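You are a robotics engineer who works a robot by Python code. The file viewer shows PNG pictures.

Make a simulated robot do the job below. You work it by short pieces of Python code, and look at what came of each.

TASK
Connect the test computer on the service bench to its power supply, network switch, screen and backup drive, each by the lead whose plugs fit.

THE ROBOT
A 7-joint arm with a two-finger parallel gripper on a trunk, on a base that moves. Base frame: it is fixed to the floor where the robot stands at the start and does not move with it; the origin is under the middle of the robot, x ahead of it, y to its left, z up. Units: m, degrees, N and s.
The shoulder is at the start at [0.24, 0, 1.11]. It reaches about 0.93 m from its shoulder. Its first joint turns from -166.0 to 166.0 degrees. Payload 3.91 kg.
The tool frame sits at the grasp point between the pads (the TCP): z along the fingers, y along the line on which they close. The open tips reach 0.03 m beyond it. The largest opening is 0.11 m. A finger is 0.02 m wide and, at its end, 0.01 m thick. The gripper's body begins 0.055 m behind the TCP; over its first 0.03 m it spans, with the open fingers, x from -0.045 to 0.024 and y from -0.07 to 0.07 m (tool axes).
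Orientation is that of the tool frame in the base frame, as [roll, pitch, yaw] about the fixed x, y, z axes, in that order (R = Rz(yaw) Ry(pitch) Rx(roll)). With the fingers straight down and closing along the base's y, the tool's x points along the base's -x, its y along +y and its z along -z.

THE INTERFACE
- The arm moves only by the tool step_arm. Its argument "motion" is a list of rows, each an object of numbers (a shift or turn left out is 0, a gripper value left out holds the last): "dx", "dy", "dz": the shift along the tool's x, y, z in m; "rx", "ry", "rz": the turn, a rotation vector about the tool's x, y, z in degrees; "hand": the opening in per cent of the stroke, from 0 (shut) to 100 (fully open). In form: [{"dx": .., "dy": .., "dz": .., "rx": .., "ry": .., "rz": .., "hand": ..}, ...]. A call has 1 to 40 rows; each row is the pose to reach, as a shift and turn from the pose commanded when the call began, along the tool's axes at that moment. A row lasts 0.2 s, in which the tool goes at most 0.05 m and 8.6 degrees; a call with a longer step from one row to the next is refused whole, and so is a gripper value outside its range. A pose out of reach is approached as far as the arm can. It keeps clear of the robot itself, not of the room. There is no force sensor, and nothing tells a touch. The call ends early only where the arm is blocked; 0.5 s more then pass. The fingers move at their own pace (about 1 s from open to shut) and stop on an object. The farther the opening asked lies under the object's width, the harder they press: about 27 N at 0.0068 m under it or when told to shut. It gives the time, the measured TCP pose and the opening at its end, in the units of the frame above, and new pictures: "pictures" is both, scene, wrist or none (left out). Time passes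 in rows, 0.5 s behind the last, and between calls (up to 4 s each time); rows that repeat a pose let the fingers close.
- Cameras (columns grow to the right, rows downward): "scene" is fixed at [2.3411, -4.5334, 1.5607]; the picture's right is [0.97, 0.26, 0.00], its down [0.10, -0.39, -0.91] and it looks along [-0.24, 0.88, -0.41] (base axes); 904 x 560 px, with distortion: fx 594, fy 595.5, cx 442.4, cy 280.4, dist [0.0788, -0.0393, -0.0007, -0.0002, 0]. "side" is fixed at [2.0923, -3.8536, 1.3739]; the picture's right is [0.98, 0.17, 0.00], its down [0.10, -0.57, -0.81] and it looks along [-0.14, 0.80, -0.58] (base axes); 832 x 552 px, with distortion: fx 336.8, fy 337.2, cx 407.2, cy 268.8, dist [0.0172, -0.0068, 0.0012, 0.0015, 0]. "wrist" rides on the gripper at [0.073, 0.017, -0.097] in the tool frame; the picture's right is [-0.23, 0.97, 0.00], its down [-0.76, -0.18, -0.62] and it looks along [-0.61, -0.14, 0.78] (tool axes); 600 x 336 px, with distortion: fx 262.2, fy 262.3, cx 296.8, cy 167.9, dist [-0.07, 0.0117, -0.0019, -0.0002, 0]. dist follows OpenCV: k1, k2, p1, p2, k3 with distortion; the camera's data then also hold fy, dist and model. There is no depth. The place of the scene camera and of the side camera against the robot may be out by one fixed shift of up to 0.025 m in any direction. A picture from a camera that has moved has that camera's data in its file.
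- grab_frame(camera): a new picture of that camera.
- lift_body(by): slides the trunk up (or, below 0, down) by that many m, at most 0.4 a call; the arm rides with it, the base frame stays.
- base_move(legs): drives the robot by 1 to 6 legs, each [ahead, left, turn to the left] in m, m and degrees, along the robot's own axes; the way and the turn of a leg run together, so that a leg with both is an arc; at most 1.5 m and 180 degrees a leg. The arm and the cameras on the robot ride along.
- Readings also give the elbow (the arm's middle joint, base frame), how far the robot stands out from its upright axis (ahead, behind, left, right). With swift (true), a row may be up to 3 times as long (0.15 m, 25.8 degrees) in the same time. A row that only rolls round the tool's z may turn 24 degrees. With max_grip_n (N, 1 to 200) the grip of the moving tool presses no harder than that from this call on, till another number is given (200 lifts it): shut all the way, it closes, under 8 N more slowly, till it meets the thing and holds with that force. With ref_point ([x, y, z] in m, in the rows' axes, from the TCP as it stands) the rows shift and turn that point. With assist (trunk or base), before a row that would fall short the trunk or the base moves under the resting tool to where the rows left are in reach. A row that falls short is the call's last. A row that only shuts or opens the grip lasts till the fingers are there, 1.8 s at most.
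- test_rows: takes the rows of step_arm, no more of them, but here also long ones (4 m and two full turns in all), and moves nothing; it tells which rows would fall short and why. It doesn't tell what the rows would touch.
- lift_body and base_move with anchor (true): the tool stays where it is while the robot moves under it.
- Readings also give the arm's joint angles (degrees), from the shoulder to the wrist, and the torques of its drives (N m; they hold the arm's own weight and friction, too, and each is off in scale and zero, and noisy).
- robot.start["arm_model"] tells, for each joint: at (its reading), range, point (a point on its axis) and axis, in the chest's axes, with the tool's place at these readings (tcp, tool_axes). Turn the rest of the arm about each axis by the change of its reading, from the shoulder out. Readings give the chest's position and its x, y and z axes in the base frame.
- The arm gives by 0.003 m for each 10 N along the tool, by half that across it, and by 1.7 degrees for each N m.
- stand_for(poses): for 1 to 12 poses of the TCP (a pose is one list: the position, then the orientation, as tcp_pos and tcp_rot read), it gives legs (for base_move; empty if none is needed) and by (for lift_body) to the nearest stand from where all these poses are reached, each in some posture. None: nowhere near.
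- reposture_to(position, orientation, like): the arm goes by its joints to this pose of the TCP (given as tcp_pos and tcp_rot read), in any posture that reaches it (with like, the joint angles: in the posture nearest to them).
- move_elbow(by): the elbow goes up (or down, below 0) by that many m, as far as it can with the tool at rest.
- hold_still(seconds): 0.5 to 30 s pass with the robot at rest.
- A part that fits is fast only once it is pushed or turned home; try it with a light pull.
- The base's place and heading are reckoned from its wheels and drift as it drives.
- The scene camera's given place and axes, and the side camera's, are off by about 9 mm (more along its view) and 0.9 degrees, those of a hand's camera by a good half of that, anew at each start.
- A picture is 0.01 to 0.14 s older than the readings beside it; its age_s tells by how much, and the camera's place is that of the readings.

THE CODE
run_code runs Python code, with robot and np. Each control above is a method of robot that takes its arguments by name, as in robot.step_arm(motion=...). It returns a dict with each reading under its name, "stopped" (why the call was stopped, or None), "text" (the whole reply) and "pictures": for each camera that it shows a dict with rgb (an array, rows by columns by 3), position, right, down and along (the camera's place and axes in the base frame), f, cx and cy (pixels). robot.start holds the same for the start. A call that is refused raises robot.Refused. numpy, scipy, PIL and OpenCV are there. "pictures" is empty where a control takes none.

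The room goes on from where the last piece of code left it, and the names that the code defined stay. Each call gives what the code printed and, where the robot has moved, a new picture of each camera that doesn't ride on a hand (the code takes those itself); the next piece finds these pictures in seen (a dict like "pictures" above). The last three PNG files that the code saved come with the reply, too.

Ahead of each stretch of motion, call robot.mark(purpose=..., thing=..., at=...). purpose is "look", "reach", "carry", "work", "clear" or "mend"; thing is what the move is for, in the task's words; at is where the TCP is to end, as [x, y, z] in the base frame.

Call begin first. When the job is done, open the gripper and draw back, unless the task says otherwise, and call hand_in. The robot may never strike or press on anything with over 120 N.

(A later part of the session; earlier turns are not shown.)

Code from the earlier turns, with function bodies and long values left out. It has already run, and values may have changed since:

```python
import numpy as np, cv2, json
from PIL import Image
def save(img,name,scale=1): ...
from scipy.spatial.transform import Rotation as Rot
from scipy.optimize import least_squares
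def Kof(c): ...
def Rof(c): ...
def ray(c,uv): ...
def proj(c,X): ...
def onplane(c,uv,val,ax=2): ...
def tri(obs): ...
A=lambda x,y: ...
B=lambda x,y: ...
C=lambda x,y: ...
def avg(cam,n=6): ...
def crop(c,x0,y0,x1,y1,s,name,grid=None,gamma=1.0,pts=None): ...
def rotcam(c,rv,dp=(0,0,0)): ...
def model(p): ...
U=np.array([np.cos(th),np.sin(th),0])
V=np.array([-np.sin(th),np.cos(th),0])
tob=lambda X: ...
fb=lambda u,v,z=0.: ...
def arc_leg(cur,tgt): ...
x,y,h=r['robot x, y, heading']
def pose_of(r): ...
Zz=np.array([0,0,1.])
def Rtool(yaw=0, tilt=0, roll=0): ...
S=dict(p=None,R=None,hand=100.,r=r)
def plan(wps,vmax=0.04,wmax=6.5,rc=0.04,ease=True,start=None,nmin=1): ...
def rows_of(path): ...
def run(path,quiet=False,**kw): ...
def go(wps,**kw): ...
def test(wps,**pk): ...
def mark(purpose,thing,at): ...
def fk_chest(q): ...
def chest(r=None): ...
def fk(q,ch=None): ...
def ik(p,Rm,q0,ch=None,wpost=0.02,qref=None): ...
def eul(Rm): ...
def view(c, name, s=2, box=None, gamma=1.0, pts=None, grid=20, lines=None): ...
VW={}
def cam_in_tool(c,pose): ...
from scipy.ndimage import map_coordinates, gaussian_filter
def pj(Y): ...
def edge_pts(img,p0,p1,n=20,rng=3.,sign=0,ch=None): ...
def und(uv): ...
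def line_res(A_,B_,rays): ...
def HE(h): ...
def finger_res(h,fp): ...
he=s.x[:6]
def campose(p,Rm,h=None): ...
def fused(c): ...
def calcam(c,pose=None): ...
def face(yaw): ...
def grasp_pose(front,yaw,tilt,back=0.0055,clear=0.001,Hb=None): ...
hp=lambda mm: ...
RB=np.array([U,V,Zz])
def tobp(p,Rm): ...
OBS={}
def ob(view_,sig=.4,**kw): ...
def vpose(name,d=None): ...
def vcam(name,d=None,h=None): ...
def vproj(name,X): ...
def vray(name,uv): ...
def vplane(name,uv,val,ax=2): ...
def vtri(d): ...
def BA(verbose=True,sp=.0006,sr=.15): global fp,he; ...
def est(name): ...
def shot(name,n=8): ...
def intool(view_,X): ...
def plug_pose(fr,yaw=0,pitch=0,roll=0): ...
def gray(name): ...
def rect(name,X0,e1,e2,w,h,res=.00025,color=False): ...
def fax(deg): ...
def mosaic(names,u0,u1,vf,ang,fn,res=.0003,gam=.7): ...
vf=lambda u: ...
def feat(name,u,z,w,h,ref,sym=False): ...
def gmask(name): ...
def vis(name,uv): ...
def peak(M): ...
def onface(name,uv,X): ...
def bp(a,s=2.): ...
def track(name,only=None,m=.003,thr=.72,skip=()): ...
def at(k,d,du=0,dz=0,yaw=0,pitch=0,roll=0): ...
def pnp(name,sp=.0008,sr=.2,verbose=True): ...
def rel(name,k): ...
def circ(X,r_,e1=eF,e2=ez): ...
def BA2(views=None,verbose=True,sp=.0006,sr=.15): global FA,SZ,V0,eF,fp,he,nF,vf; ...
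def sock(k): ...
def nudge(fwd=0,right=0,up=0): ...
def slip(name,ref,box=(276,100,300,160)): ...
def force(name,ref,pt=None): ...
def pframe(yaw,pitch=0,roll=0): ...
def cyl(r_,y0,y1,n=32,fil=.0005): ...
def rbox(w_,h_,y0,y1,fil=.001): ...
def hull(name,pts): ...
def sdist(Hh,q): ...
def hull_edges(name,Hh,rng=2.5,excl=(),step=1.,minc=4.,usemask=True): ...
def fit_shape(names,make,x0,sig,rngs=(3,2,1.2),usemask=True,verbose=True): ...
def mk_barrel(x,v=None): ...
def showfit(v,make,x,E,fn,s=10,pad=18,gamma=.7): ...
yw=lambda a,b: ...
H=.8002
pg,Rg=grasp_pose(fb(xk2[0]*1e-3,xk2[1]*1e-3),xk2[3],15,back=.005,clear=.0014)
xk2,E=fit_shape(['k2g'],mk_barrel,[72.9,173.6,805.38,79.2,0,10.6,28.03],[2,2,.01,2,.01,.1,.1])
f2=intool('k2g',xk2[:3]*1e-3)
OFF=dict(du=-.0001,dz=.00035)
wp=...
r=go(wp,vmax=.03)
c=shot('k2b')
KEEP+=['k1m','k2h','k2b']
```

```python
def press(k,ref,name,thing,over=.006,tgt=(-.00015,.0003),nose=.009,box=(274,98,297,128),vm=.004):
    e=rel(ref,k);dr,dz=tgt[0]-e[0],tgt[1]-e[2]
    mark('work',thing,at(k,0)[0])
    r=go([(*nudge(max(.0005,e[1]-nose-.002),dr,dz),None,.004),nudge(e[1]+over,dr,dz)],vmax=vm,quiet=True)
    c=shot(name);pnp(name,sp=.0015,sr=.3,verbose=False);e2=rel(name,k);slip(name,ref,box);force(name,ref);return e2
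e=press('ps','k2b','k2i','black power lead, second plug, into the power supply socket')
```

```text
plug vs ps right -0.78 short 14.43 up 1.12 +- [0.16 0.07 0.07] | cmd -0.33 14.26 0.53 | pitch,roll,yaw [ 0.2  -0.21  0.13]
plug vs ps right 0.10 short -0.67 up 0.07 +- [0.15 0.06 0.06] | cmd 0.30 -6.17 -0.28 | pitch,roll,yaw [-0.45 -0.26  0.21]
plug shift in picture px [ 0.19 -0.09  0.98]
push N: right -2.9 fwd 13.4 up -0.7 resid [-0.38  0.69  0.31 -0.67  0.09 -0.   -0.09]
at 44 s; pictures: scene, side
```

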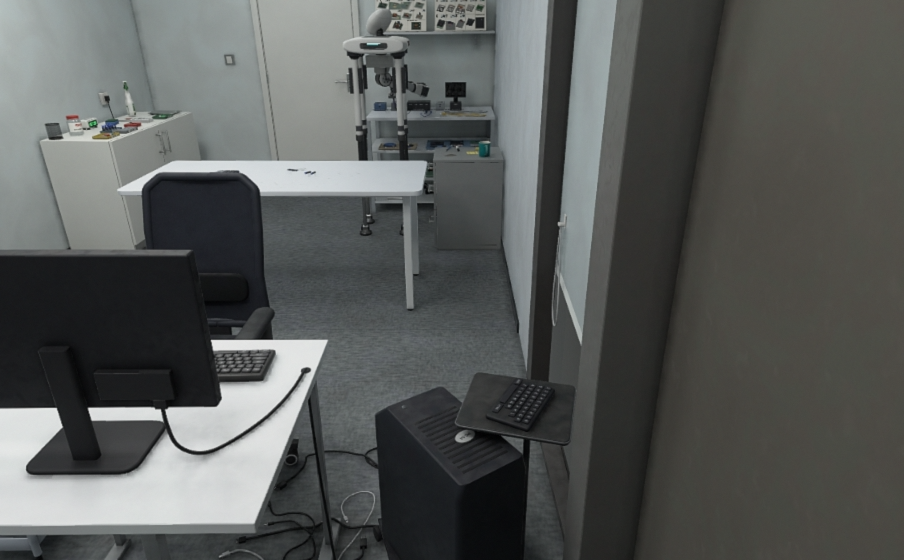

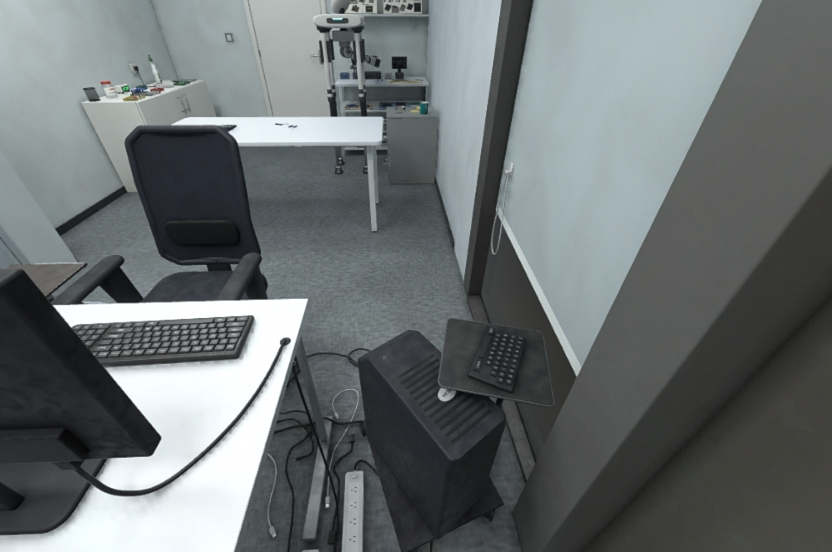

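```python
def tug(k,ref,name,over=.006,pull=.0015,box=(274,98,297,128)):
    r=go([nudge(-over-pull)],vmax=.005,quiet=True)
    c=shot(name);pnp(name,sp=.0015,sr=.3,verbose=False);e2=rel(name,k);slip(name,ref,box);force(name,ref);return e2
e=tug('ps','k2b','k2m',pull=.0012)
def mk_box(nose):
    def mk(x,v=None):
        u,vv,z,yaw,pitch,roll,W_,H_,L=x;M=pframe(yaw,pitch,roll);o=np.array([u,vv,z])*1e-3;T=lambda P_:o+P_@M.T
        return T(rbox(W_*1e-3,H_*1e-3,-L*1e-3,0)),[T(rbox(nose[0],nose[1],0.001,nose[2])),T(cyl(.004,-L*1e-3-.012,-L*1e-3-.001))]
    return mk
mk_y=mk_box((.012,.008,.014))
Pb=lambda X,Y:(149.5-X/9,139.5-Y/9)
for n,(a,b,c_,d_) in dict(y1=((408,597),(478,660),(650,640),(578,580)),y2=((590,885),(675,965),(858,940),(765,852)),g1=((150,125),(250,178),(378,130),(272,78)),g2=((345,312),(470,372),(582,318),(470,262))).items():
    print(n,[(vplane('o1',Pb(*p_),H+.0115)*1e3).round(1) for p_ in(a,b,c_,d_)])
```

```text
plug vs ps right 0.10 short -0.61 up 0.06 +- [0.15 0.06 0.06] | cmd 0.30 1.03 -0.28 | pitch,roll,yaw [ 0.32 -0.21  0.17]
plug shift in picture px [ 0.15 -0.15  0.98]
push N: right 1.7 fwd -4.9 up 0.8 resid [-0.63  0.22 -0.25  0.25 -0.06 -0.03  0.02]
y1 [array([606.8, 142. , 811.7]), array([609.8, 131.9, 811.7]), array([634.3, 129.4, 811.7]), array([631.2, 139.2, 811.7])]
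y2 [array([602.8, 102.5, 811.7]), array([605.9,  91.8, 811.7]), array([630. ,  89.6, 811.7]), array([627.2, 101.4, 811.7])]
g1 [array([622.5, 224.4, 811.7]), array([631.3, 211.3, 811.7]), array([657.7, 215.6, 811.7]), array([648.2, 229.2, 811.7])]
g2 [array([629.1, 185.4, 811.7]), array([640.1, 172. , 811.7]), array([663.2, 176.7, 811.7]), array([653.9, 189.5, 811.7])]
at 45 s; pictures: scene, side
```

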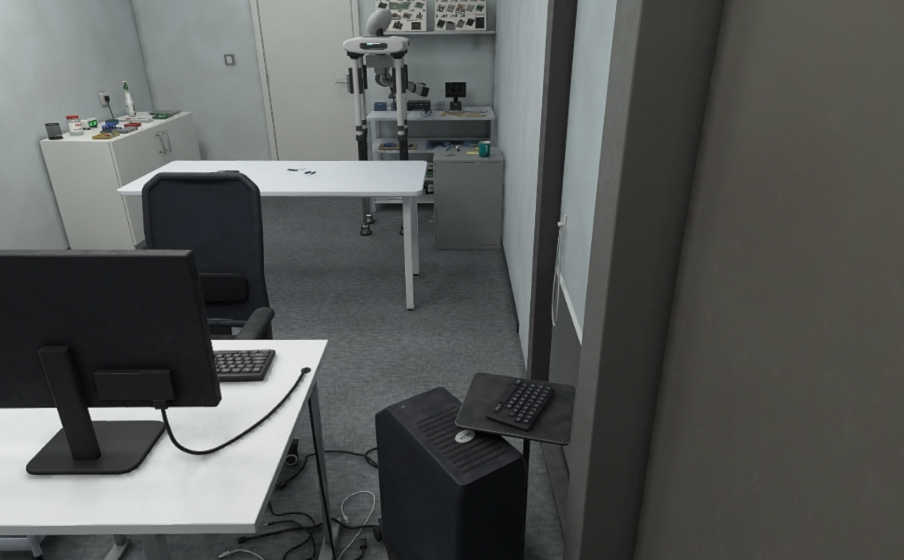

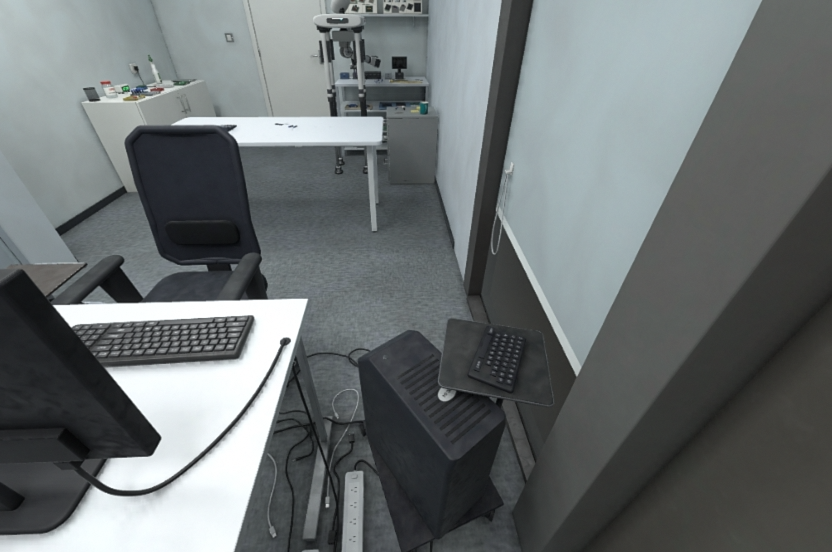

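```python
xy1,E=fit_shape(['o1'],mk_y,[608,137,806,84,0,0,13.5,11.5,25],[3,3,.5,5,1,1,2,1,2])
pg,Rg=grasp_pose(fb(xy1[0]*1e-3,xy1[1]*1e-3),xy1[3],15,back=.004,clear=.0014)
ph=pg-Rg[:,2]*0.055
p1=S['p']-S['R'][:,2]*.05-V*.008
wp=[(p1,S['R'],None,.03),(fb(.42,.22,.93),Rtool(40,15)),(ph+Zz*.02-U*.02,Rtool(xy1[3]-4,15)),(ph,Rg)]
test(wp+[(pg,Rg)])
mark('clear','black power lead, second plug',p1)
r=run([(S['p'],S['R'],hp(36))],quiet=True)
mark('reach','yellow network lead, first plug',pg)
r=go(wp)
c=shot('y1h');pnp('y1h');view(c,'c.png',2.5,gamma=.8,lines=[hull('y1h',mk_y(xy1)[0])]);
```

```text
fit [608.8  135.08 806.    83.62   0.1    0.15  15.52   7.58  24.35] n [44] median px 0.12
18 rows
every row is in reach
t 50.3 tcp(b) [0.645  0.131  0.8862] err mm(b) [ 0.7 -0.1 -0.1] deg [ 0.08 -0.11 -0.01] grip 0.0356 
 q [100.4, 77.6, -78.0, 77.5, 89.8, -102.8, -104.9] tq [0.64, 15.28, 8.6, 2.37, 0.19, -0.13, 0.09] elbow [ 0.5196 -0.1909  1.0414] trunk [-0.625, 0.057]
y1h 3 ['bk_lab', 'bk_t0', 'bk_t1'] 
  rms px 0.22 d [-0.3 -0.4 -0.1] [-0.03 -0.02  0.11]
c.png px = (599.5 - X/2.5, 335.5 - Y/2.5)
at 50 s; pictures: scene, side, c.png
```

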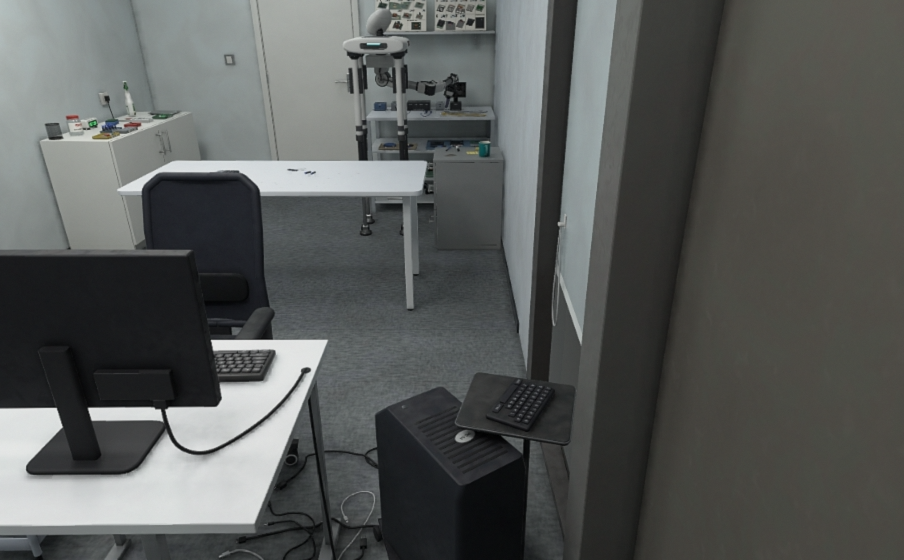

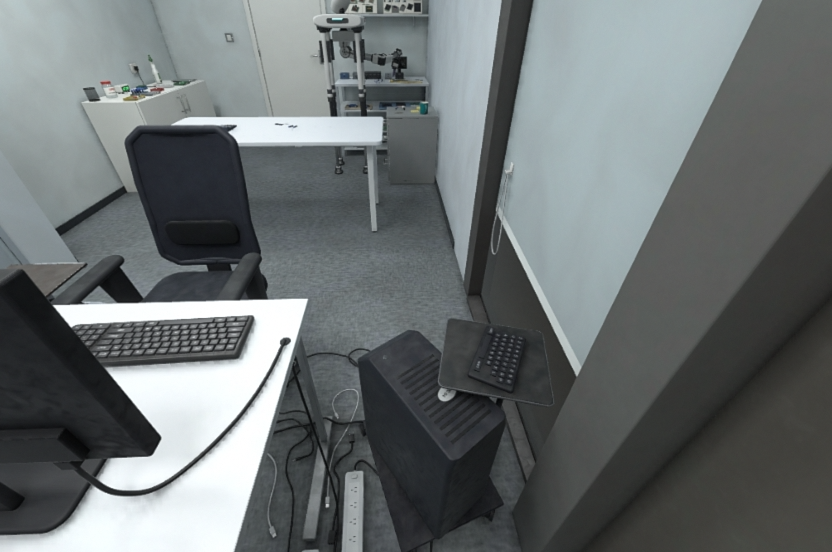

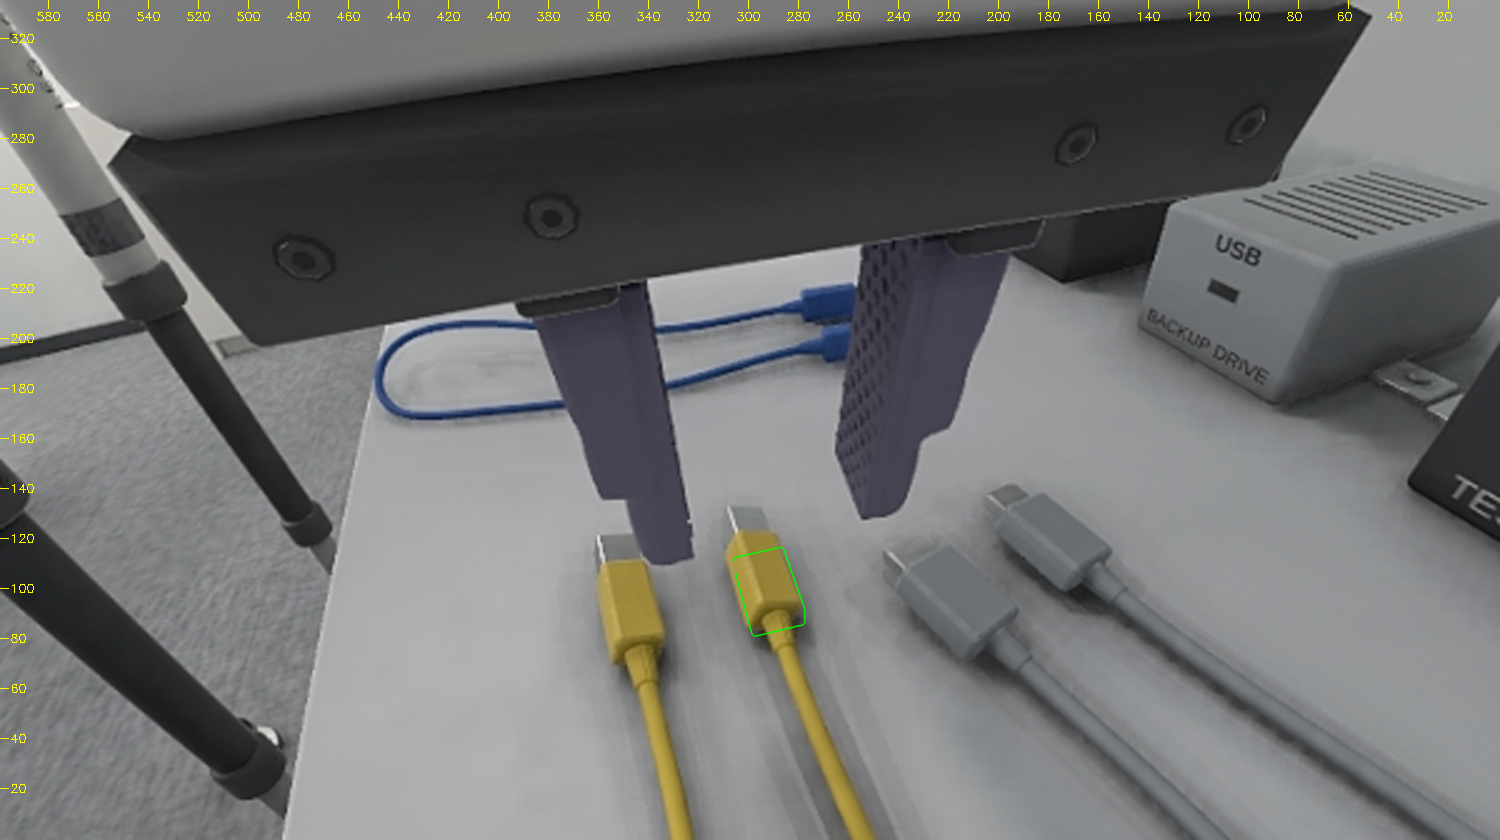

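```python
c=shot('y1h',20);pnp('y1h')
view(c,'a.png',13,(265,55,370,140),gamma=.9,grid=10)
view(c,'b.png',12,(140,55,255,150),gamma=.9,grid=10)
view(VW['o1'],'c.png',16,(40,15,125,85),gamma=.8,grid=10);
```

```text
y1h 3 ['bk_lab', 'bk_t0', 'bk_t1'] 
  rms px 0.21 d [-0.3 -0.4 -0.1] [-0.03 -0.02  0.11]
a.png px = (369.5 - X/13, 139.5 - Y/13)
b.png px = (254.5 - X/12, 149.5 - Y/12)
c.png px = (124.5 - X/16, 84.5 - Y/16)
at 50 s; pictures: a.png, b.png, c.png
```

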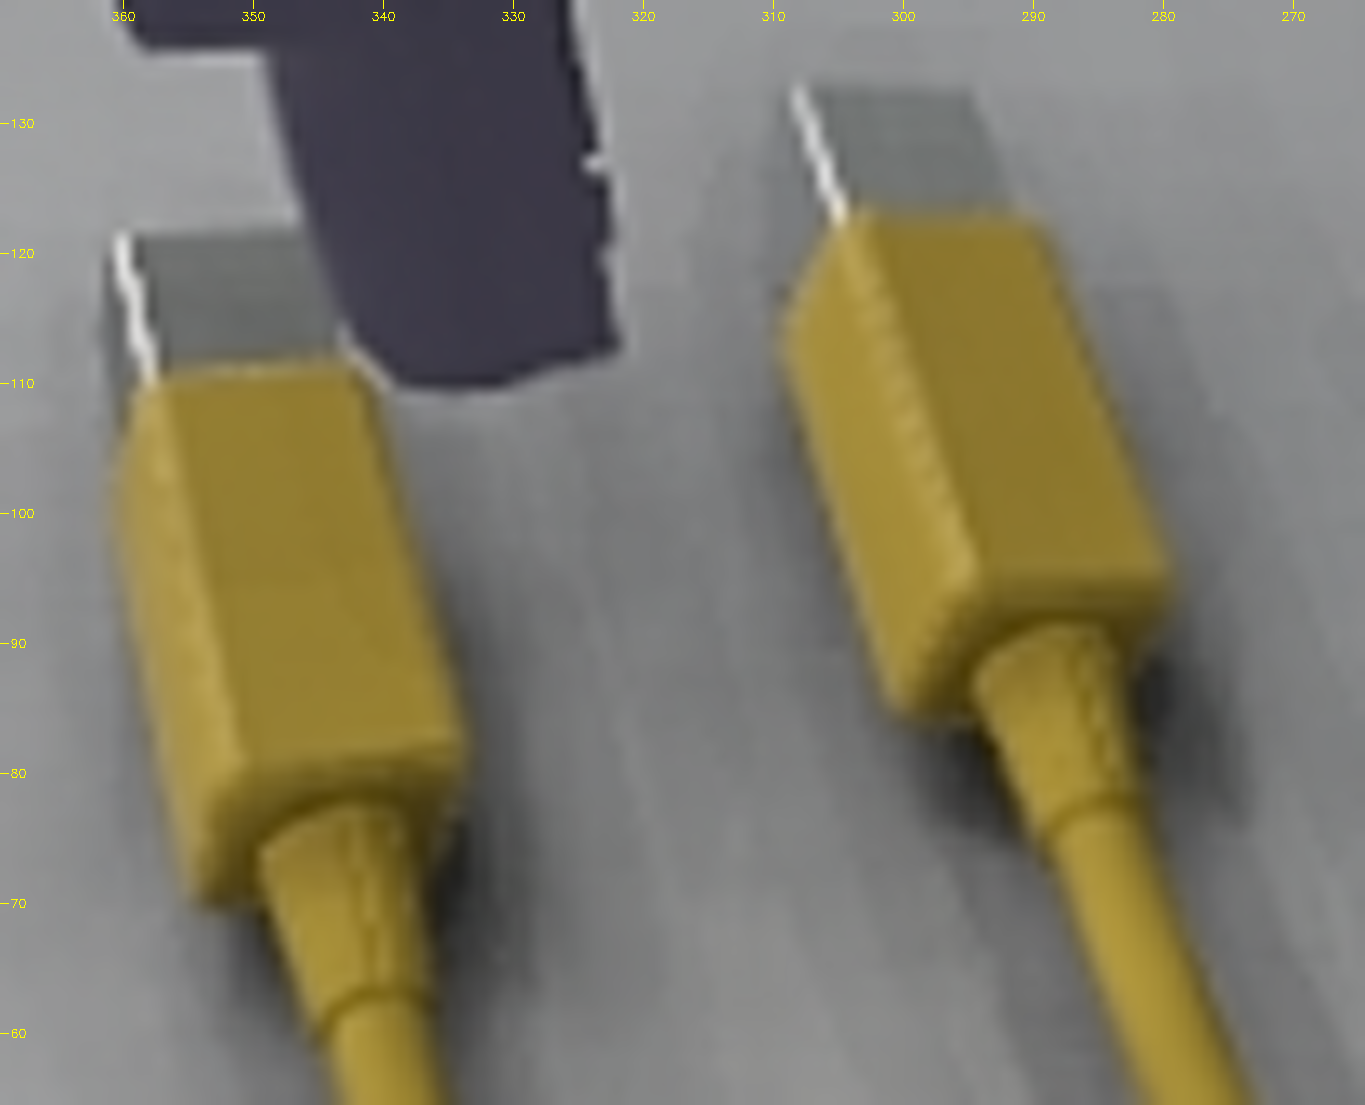

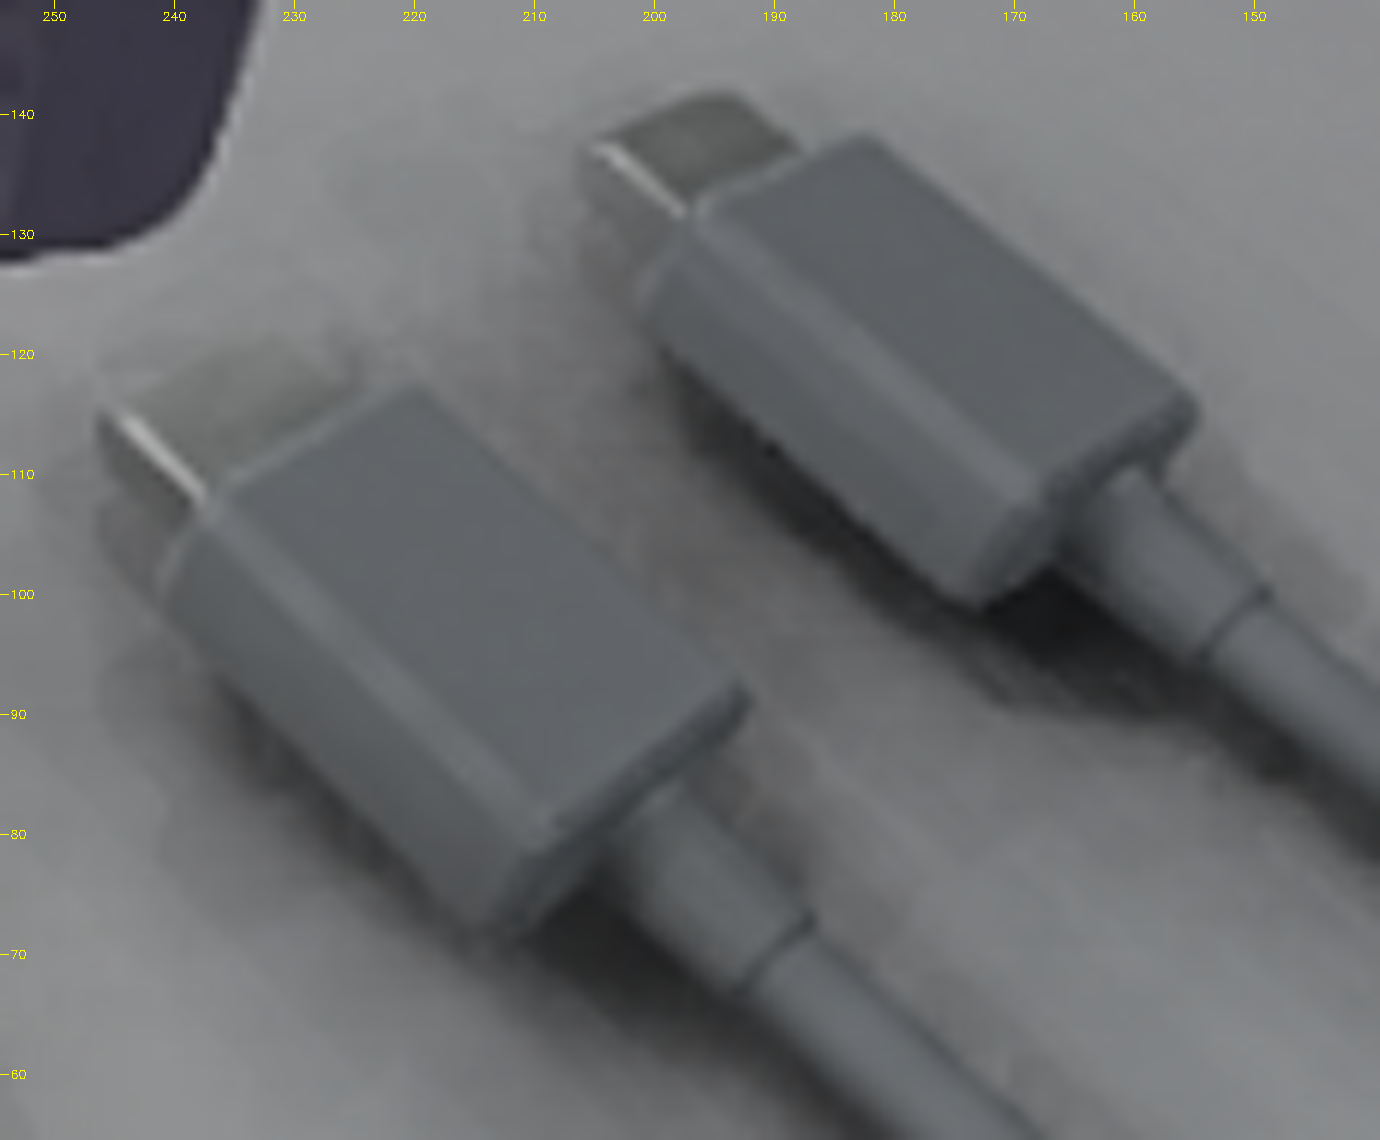

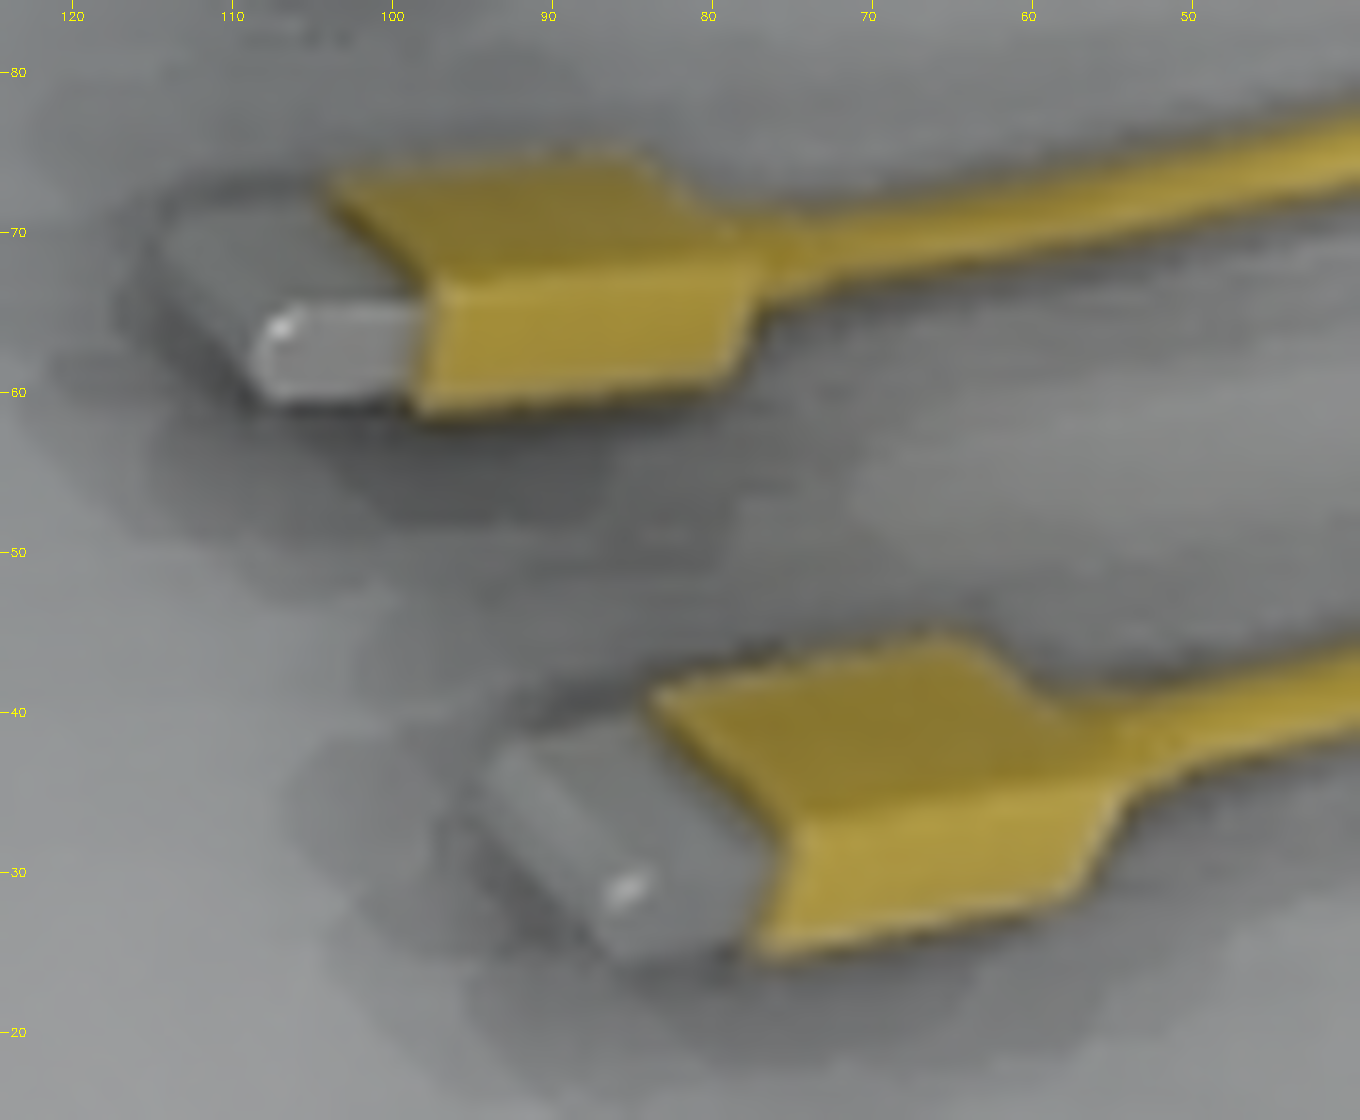

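```python
def box_corners(x,which):
    u,vv,z,yaw,pitch,roll,W_,H_,L=x;M=pframe(yaw,pitch,roll);o=np.array([u,vv,z])*1e-3;k=.4
    return np.array([o+M@np.array([{'l':-1,'r':1}[w[1]]*(W_/2-k),{'f':-k,'b':-L+k}[w[0]],{'t':1,'d':-1}[w[2]]*(H_/2-k)])*1e-3 for w in which])
def fit_corners(obs,x0,sig):
    x0=np.array(x0,float);sig=np.array(sig,float)
    f=lambda z:np.concatenate([((vproj(v,box_corners(x0+z*sig,list(d)))-np.array(list(d.values())))/.5).ravel() for v,d in obs.items()]+[z])
    s=least_squares(f,np.zeros(9));print('corners',(x0+s.x*sig).round(2),'rms px %.2f'%(np.sqrt(np.mean(s.fun[:-9]**2))*.5));return x0+s.x*sig
Pa=lambda X,Y:(369.5-X/13,139.5-Y/13);Pc=lambda X,Y:(124.5-X/16,84.5-Y/16);Pg=lambda X,Y:(254.5-X/12,149.5-Y/12)
sg=[5,5,5,10,5,30,4,4,5]
xy1=fit_corners({'y1h':dict(flt=Pa(848,212),frt=Pa(1042,218),blt=Pa(972,580),brt=Pa(1168,577),fld=Pa(782,330),bld=Pa(897,712)),'o1':dict(flt=Pc(440,288),frt=Pc(322,183),blt=Pc(762,256),brt=Pc(635,152),fld=Pc(418,412),bld=Pc(732,375))},[608,137,807,84,0,25,14,12,25],sg)
xy2=fit_corners({'y1h':dict(flt=Pa(145,382),frt=Pa(365,362),blt=Pa(235,770),brt=Pa(465,742),fld=Pa(113,490),bld=Pa(197,905)),'o1':dict(flt=Pc(798,825),frt=Pc(648,697),blt=Pc(1125,783),brt=Pc(960,640),fld=Pc(757,955),bld=Pc(1075,895))},[604,97,807,84,0,25,14,12,25],sg)
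xg1=fit_corners({'y1h':dict(flt=Pg(695,210),frt=Pg(868,135),blt=Pg(1035,490),brt=Pg(1198,400),fld=Pg(637,300),bld=Pg(968,603)),'o1':dict(flt=Pb(250,178),frt=Pb(150,125),blt=Pb(378,130),brt=Pb(272,78),fld=Pb(248,222))},[627,218,807,100,0,10,18,11,26],sg)
xg2=fit_corners({'y1h':dict(flt=Pg(212,500),frt=Pg(412,385),blt=Pg(540,835),brt=Pg(750,690),fld=Pg(160,590),bld=Pg(495,935)),'o1':dict(flt=Pb(470,372),frt=Pb(345,312),blt=Pb(582,318),brt=Pb(470,262),fld=Pb(465,420))},[634,179,807,100,0,10,18,11,26],sg)
xy1,E=fit_shape(['y1h','o1'],mk_y,xy1,[1,1,1,2,2,5,1,1,1],rngs=(1.5,1.2))
showfit('y1h',mk_y,xy1,E,'a.png',12);
```

```text
corners [604.7  133.83 809.9   86.53   3.06  24.08  13.01  11.71  27.13] rms px 0.27
corners [600.77  94.32 810.05  90.8    5.07  20.29  13.18  11.68  27.03] rms px 0.37
corners [625.7  215.86 809.88 102.75   4.18  14.93  19.43   9.54  27.29] rms px 0.43
corners [633.25 176.73 809.88 106.     5.97  12.72  19.41   9.19  27.1 ] rms px 0.62
fit [604.57 134.   809.59  86.71   4.05  27.32  13.3   11.58  27.07] n [75, 44] median px 0.18
a.png px = (326.5 - X/12, 141.5 - Y/12)
at 50 s; pictures: a.png
```

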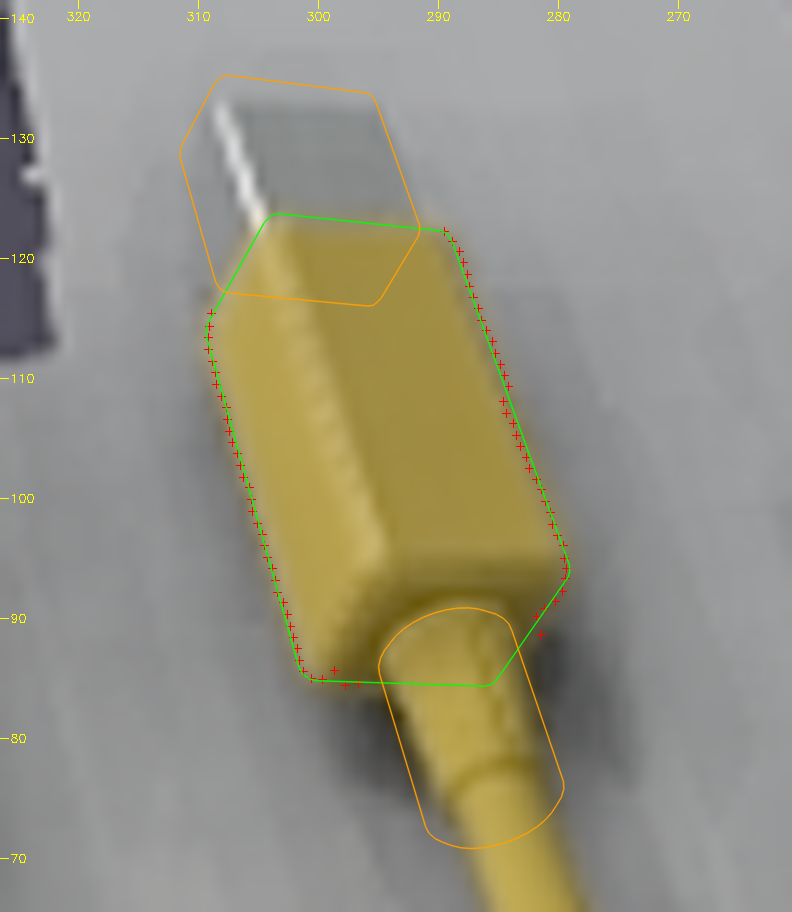

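```python
def Rrel(t):
    t=np.radians(t);return np.column_stack([[0,-np.cos(t),-np.sin(t)],[-1,0,0],[0,np.sin(t),-np.cos(t)]])
def tobase(p,Rm): return fb(*p),RB.T@Rm
def lowest(p,Rm,op,t=.008):
    return min((p+Rm@np.array([x,sy*(op/2+y),.03]))[2] for x in(-.01,.01) for sy in(-1,1) for y in(0,t))
def grasp_on(x,tilt,op,back=.0045,clear=0.,dmax=.0045,t=.008,roll=None,pitch=None):
    M=pframe(x[3],x[4] if pitch is None else pitch,x[5] if roll is None else roll);o=np.array(x[:3])*1e-3;Rm=M@Rrel(tilt)
    def pose(d): return o+M@np.array([0,-(back+.02*np.cos(np.radians(tilt))),-d])-Rm@np.array([.01,0,.03])
    d=min(dmax,(lowest(pose(0),Rm,op,t)-H-clear)/M[2,2]);print('depth past the axis %.1f mm'%(d*1e3))
    return tobase(pose(d),Rm)
xy1[5]=25.;xy1[4]=3.5
pg,Rg=grasp_on(xy1,8,.019)
wp=[(pg-Rg[:,2]*.022,Rg,hp(26)),(pg,Rg,hp(19),.012)]
test(wp)
mark('reach','yellow network lead, first plug',pg)
path=plan(wp,vmax=.025)
r=run(path)
c=shot('y1g');est('y1g');pnp('y1g')
x,E=fit_shape(['y1g'],mk_y,xy1,[1,1,.2,2,1,4,.2,.2,.2],rngs=(3,1.5,1.2))
showfit('y1g',mk_y,x,E,'a.png',9,pad=35);
```

```text
depth past the axis 0.7 mm
8 rows
every row is in reach
t 52.5 tcp(b) [0.6266 0.1449 0.8363] err mm(b) [ 1.  -0.2  0.3] deg [-0.14  0.11 -0.03] grip 0.019 
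 q [85.2, 86.4, -100.4, 64.0, 95.8, -106.3, -103.6] tq [0.14, 15.05, 6.93, 0.62, -0.09, -0.34, 0.06] elbow [ 0.519  -0.0931  1.0859] trunk [-0.625, 0.057]
    y1g read [ 1.  -0.2  0.3] [-0.14  0.11 -0.03]
    y1g cam [ 0.7 -0.5  0.1] [-0.08 -0.01 -0.07]
    y1g fk [ 0.8 -1.5  0.5] [-0.17  0.1  -0.09]
Traceback (most recent call last):
  File "code39", line 19, in <module>
    c=shot('y1g');est('y1g');pnp('y1g')
                             ~~~^^^^^^^
  File "code21", line 13, in pnp
    s=least_squares(f,np.zeros(6),x_scale=1e-3,loss='soft_l1',f_scale=1.5);DP[name]=s.x
  File "code21", line 12, in f
    t,Rc=vcam(name,d);return np.r_[((pj((X-t)@Rc.T)-uv)/sg[:,None]).ravel(),d[:3]/sp,d[3:]/np.radians(sr)]
                                         ~^~
ValueError: operands could not be broadcast together with shapes (0,) (3,)
at 53 s; pictures: scene, side
```

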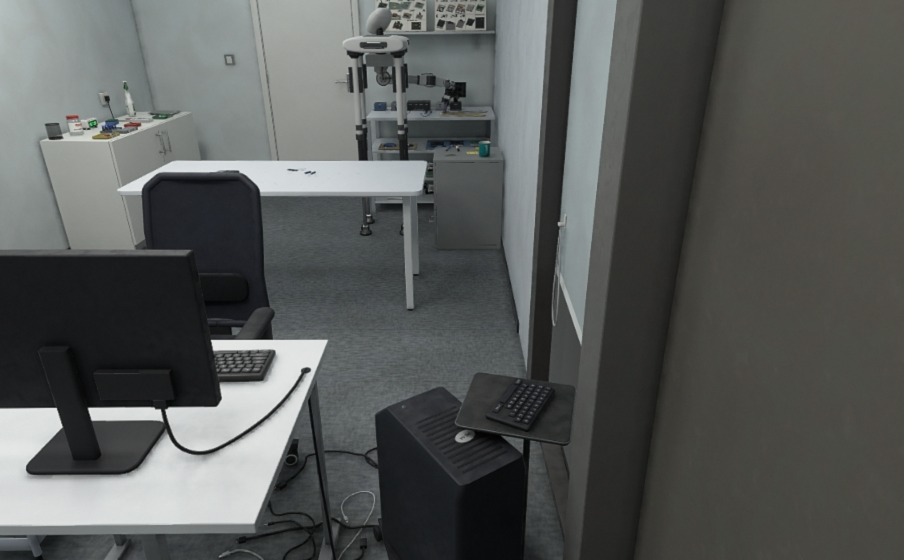

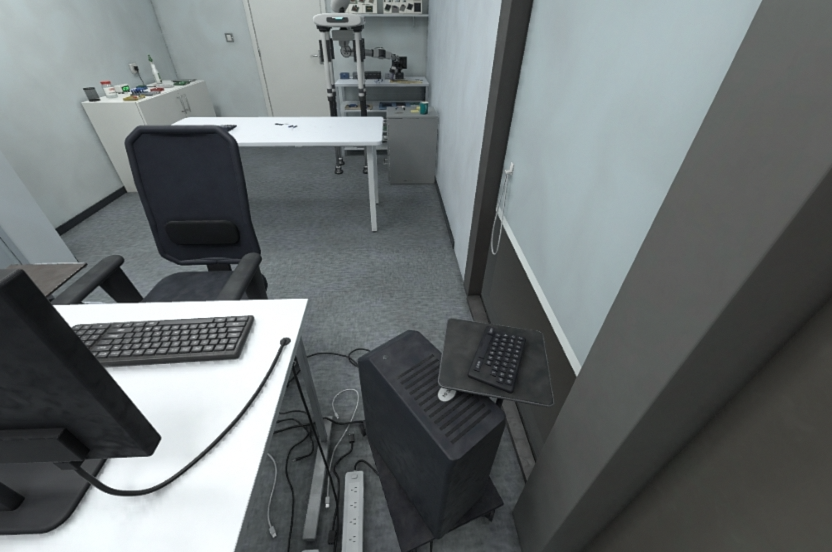

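```python
_pnp=pnp
def pnp(name,**k):
    if not [q for q in track(name) if len(OBS[q])>1]: print(name,'no labels in view');return
    _pnp(name,**k)
c=shot('y1g',16)
x,E=fit_shape(['y1g'],mk_y,xy1,[1,1,.2,2,1,4,.2,.2,.2],rngs=(3,1.5,1.2))
a=showfit('y1g',mk_y,x,E,'a.png',8,pad=30);view(c,'b.png',2.5,gamma=.8)
def plug_in_tool(v,x):
    p,Rm=vpose(v);M=pframe(*x[3:6]);Rtp=Rm.T@M;f=Rm.T@(np.array(x[:3])*1e-3-p)
    return f,Rtp
f,Rtp=plug_in_tool('y1g',x);print(f*1e3,Rot.from_matrix(Rrel(8)@Rtp).as_euler('xyz',degrees=True))
```

```text
fit [605.84 134.64 809.56  86.64   3.81  18.73  13.21  11.6   27.09] n [55] median px 0.11
a.png px = (337.5 - X/8, 190.5 - Y/8)
b.png px = (599.5 - X/2.5, 335.5 - Y/2.5)
[-13.5371  -0.9418  32.2885] [ 0.2778 -6.3356  0.3453]
at 53 s; pictures: a.png, b.png
```

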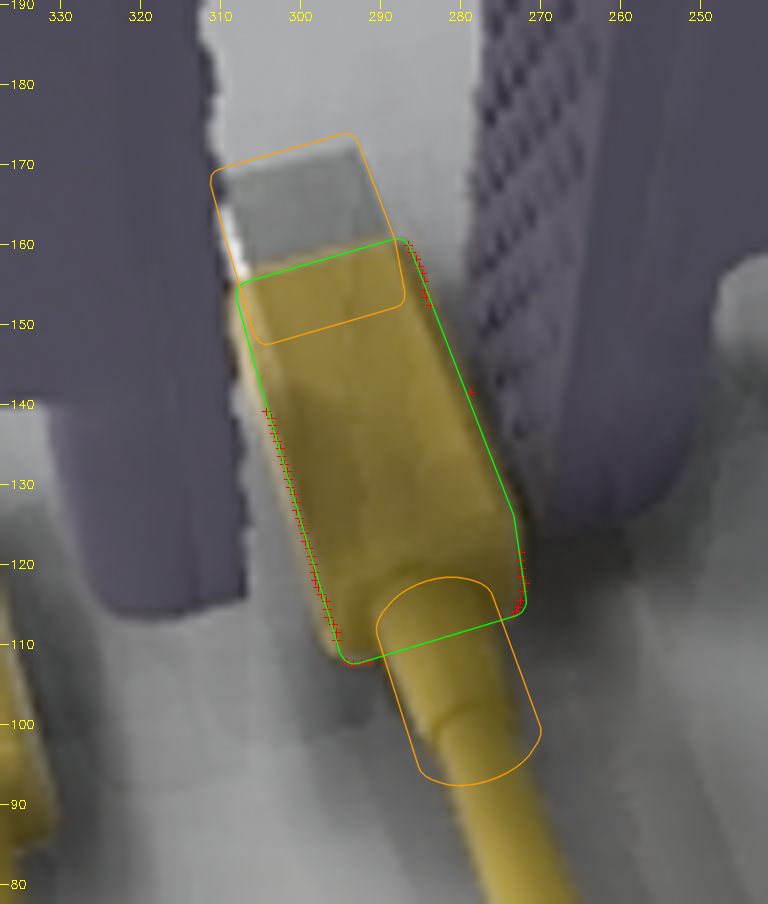

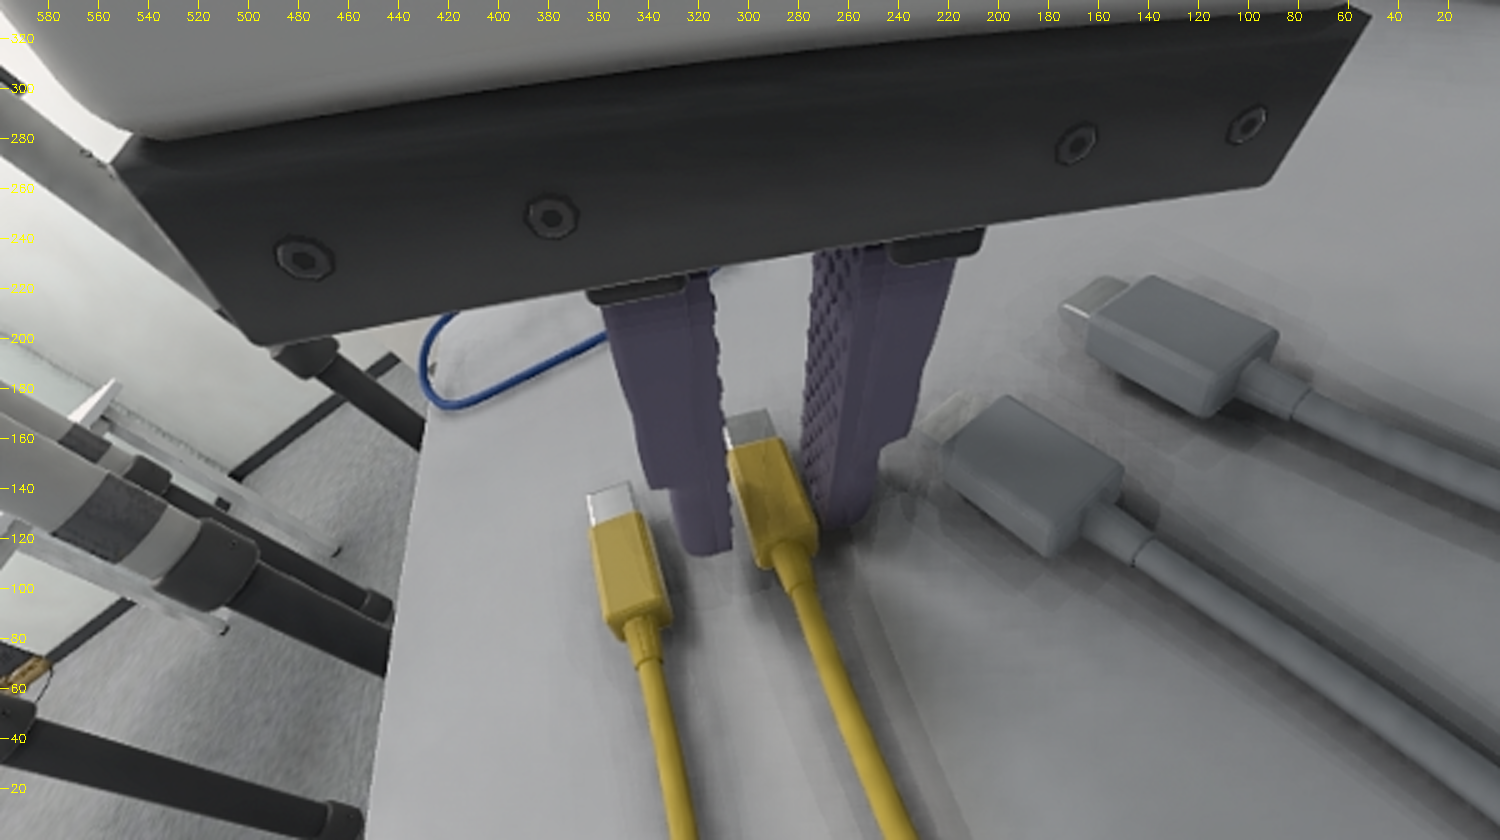

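```python
CH=dict(mode=None)
def hull_edges(name,Hh,rng=2.5,excl=(),step=1.,minc=4.,usemask=True):
    im=VW[name]['rgb'].astype(float)
    if CH['mode']=='y': im=((im[...,0]+im[...,1])/2-im[...,2])[...,None]
    if CH['mode']=='b': im=(-(im[...,0]+im[...,1])/2+im[...,2])[...,None]
    P_=np.vstack([Hh,Hh[:1]]);s_=np.r_[0,np.cumsum(np.linalg.norm(np.diff(P_,axis=0),axis=1))]
    at_=lambda t:np.c_[np.interp(t%s_[-1],s_,P_[:,0]),np.interp(t%s_[-1],s_,P_[:,1])]
    t=np.arange(0,s_[-1],step);q=at_(t);d=at_(t+.7)-at_(t-.7);d/=np.linalg.norm(d,axis=1)[:,None];n=np.c_[d[:,1],-d[:,0]];n*=np.sign(((q-Hh.mean(0))*n).sum(1))[:,None]
    ss=np.arange(-rng-1,rng+1.01,.1);out=[];m=occl(name) if usemask else None
    for qi,ni,di in zip(q,n,d):
        if any(sdist(E,qi[None])[0]<1.2 for E in excl): continue
        if not(3<qi[0]<596 and 3<qi[1]<332): continue
        if usemask and m[int(round(qi[1]+ni[1]*1.)),int(round(qi[0]+ni[0]*1.))]: continue
        pr=np.array([np.mean([map_coordinates(im[...,k],[qi[1]+ss*ni[1]+a*di[1],qi[0]+ss*ni[0]+a*di[0]],order=1,mode='nearest') for a in(-.5,.5)],0) for k in range(im.shape[2])])
        g=gaussian_filter(pr,(0,8 if CH['mode'] else 4),order=(0,1),mode='nearest')*10;gm=-g[0] if CH['mode'] else np.linalg.norm(g,axis=0);gm[:10]=0;gm[-10:]=0;i=gm.argmax()
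        if 10<i<len(ss)-11 and gm[i]>minc: out.append(qi+ss[i]*ni)
    return np.array(out).reshape(-1,2)
def occl(name):
    c=VW[name]
    if not c.get('held'): return gmask(name)
    m=np.zeros((336,600),np.uint8);op=c['grip'];t,Rc=HE(he)
    B_=np.array([[x,op/2+y,z] for x in(-.0105,.0105) for y in(0,.015) for z in(-.045,.0305)])
    cv2.fillConvexPoly(m,cv2.convexHull(pj((B_-t)@Rc.T).round().astype(np.int32)),1);return m
def mk_box(nose,exn=True):
    def mk(x,v=None):
        u,vv,z,yaw,pitch,roll,W_,H_,L=x;M=pframe(yaw,pitch,roll);o=np.array([u,vv,z])*1e-3;T=lambda P_:o+P_@M.T
        return T(rbox(W_*1e-3,H_*1e-3,-L*1e-3,0)),([T(rbox(nose[0],nose[1],0.001,nose[2]))] if exn else [])+[T(cyl(.004,-L*1e-3-.012,-L*1e-3-.001))]
    return mk
mk_y=mk_box((.0117,.008,.013),False)
CH['mode']='y';VW['y1g']['held']=True
xa,E=fit_shape(['y1h','o1'],mk_y,xy1,[1,1,1,2,2,5,1,1,1],rngs=(2,1.5))
A1=showfit('y1h',mk_y,xa,E,None,9,pad=22)
x,E=fit_shape(['y1g'],mk_y,xa,[1,1,.2,2,1,4,.2,.2,.2],rngs=(3,1.5,1.2))
A2=showfit('y1g',mk_y,x,E,None,9,pad=22)
def side(ims,fn):
    h_=max(a.shape[0] for a in ims);Image.fromarray(np.hstack([np.pad(a,((0,h_-a.shape[0]),(0,4),(0,0))) for a in ims])).save(fn)
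side([A1,A2],'a.png')
f,Rtp=plug_in_tool('y1g',x);print(f*1e3,Rot.from_matrix(Rrel(8)@Rtp).as_euler('xyz',degrees=True))
```

```text
fit [605.42 133.52 810.65  88.65   6.56  23.24  13.2   11.6   26.51] n [98, 51] median px 0.07
None px = (330.5 - X/9, 144.5 - Y/9)
fit [605.92 134.18 810.66  88.56   6.55  22.82  13.3   11.58  26.91] n [107] median px 0.10
None px = (330.5 - X/9, 182.5 - Y/9)
[-13.5915  -0.0643  31.4863] [ 2.2248 -2.1328  1.8565]
at 53 s; pictures: a.png
```

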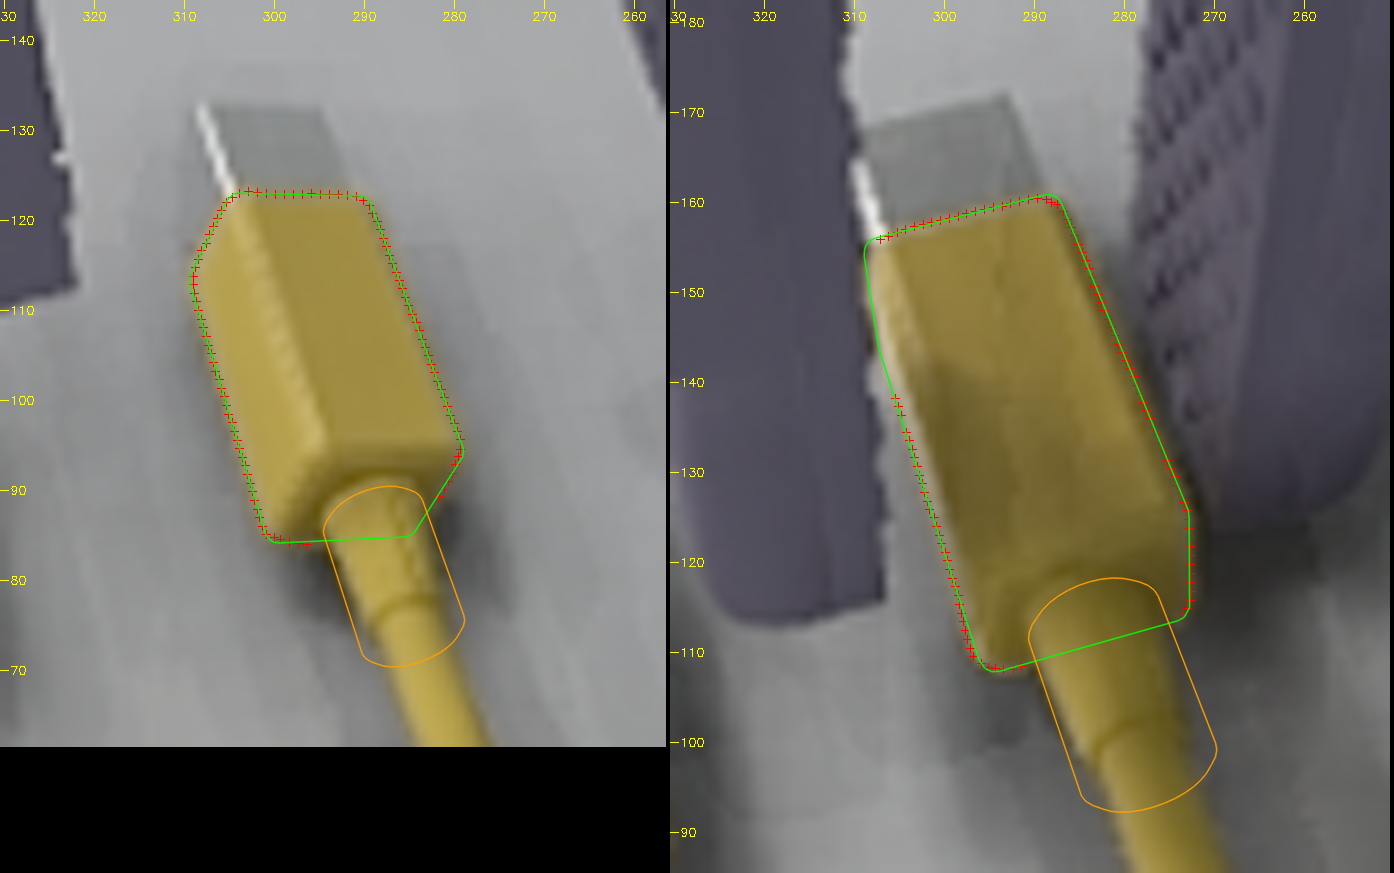

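```python
xy1g=x.copy()
r=run([(S['p'],S['R'],0.)])
c=shot('y1c',16);c['held']=True;est('y1c')
def held_make(mk,tilt):
    """shape given in the tool frame: x = front (mm, tool), pitch/roll/yaw against the nominal hold, sizes"""
    def make(x,v):
        p,Rm=vpose(v);Rtp=Rrel(tilt).T@Rot.from_euler('xyz',x[3:6],degrees=True).as_matrix()
        b,ex=mk(np.r_[0,0,0,0,0,0,x[6:]])
        T=lambda P_:p+(x[:3]*1e-3+P_@Rtp.T)@Rm.T
        return T(b),[T(e) for e in ex]
    return make
hy=held_make(mk_y,8)
x0=np.r_[f*1e3,2.2,0,0,13.3,11.6,26.8];x0[1]=0.1
h1,E=fit_shape(['y1c'],hy,x0,[.6,.3,.6,1.5,2,1.,.1,.1,.2],rngs=(2.5,1.5,1.2))
side([A2,showfit('y1c',hy,h1,E,None,9,pad=22)],'a.png')
```

```text
t 53.1 tcp(b) [0.6266 0.1451 0.836 ] err mm(b) [ 1. -0. -0.] deg [-0.15  0.01 -0.03] grip 0.0128 
 q [85.2, 86.4, -100.4, 64.0, 95.7, -106.2, -103.6] tq [1.08, 15.15, 7.11, 0.46, 0.01, -0.6, 0.08] elbow [ 0.519  -0.0931  1.0859] trunk [-0.63, 0.053]
    y1c read [ 1. -0. -0.] [-0.15  0.01 -0.03]
    y1c cam [ 0.6 -0.3 -0.2] [-0.08 -0.05 -0.05]
    y1c fk [ 1.3 -1.3  0.2] [-0.12 -0.02 -0.08]
fit [-13.36   0.53  31.46   2.4    0.88   0.62  13.44  11.59  26.86] n [77] median px 0.11
None px = (331.5 - X/9, 181.5 - Y/9)
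at 53 s; pictures: scene, side, a.png
```

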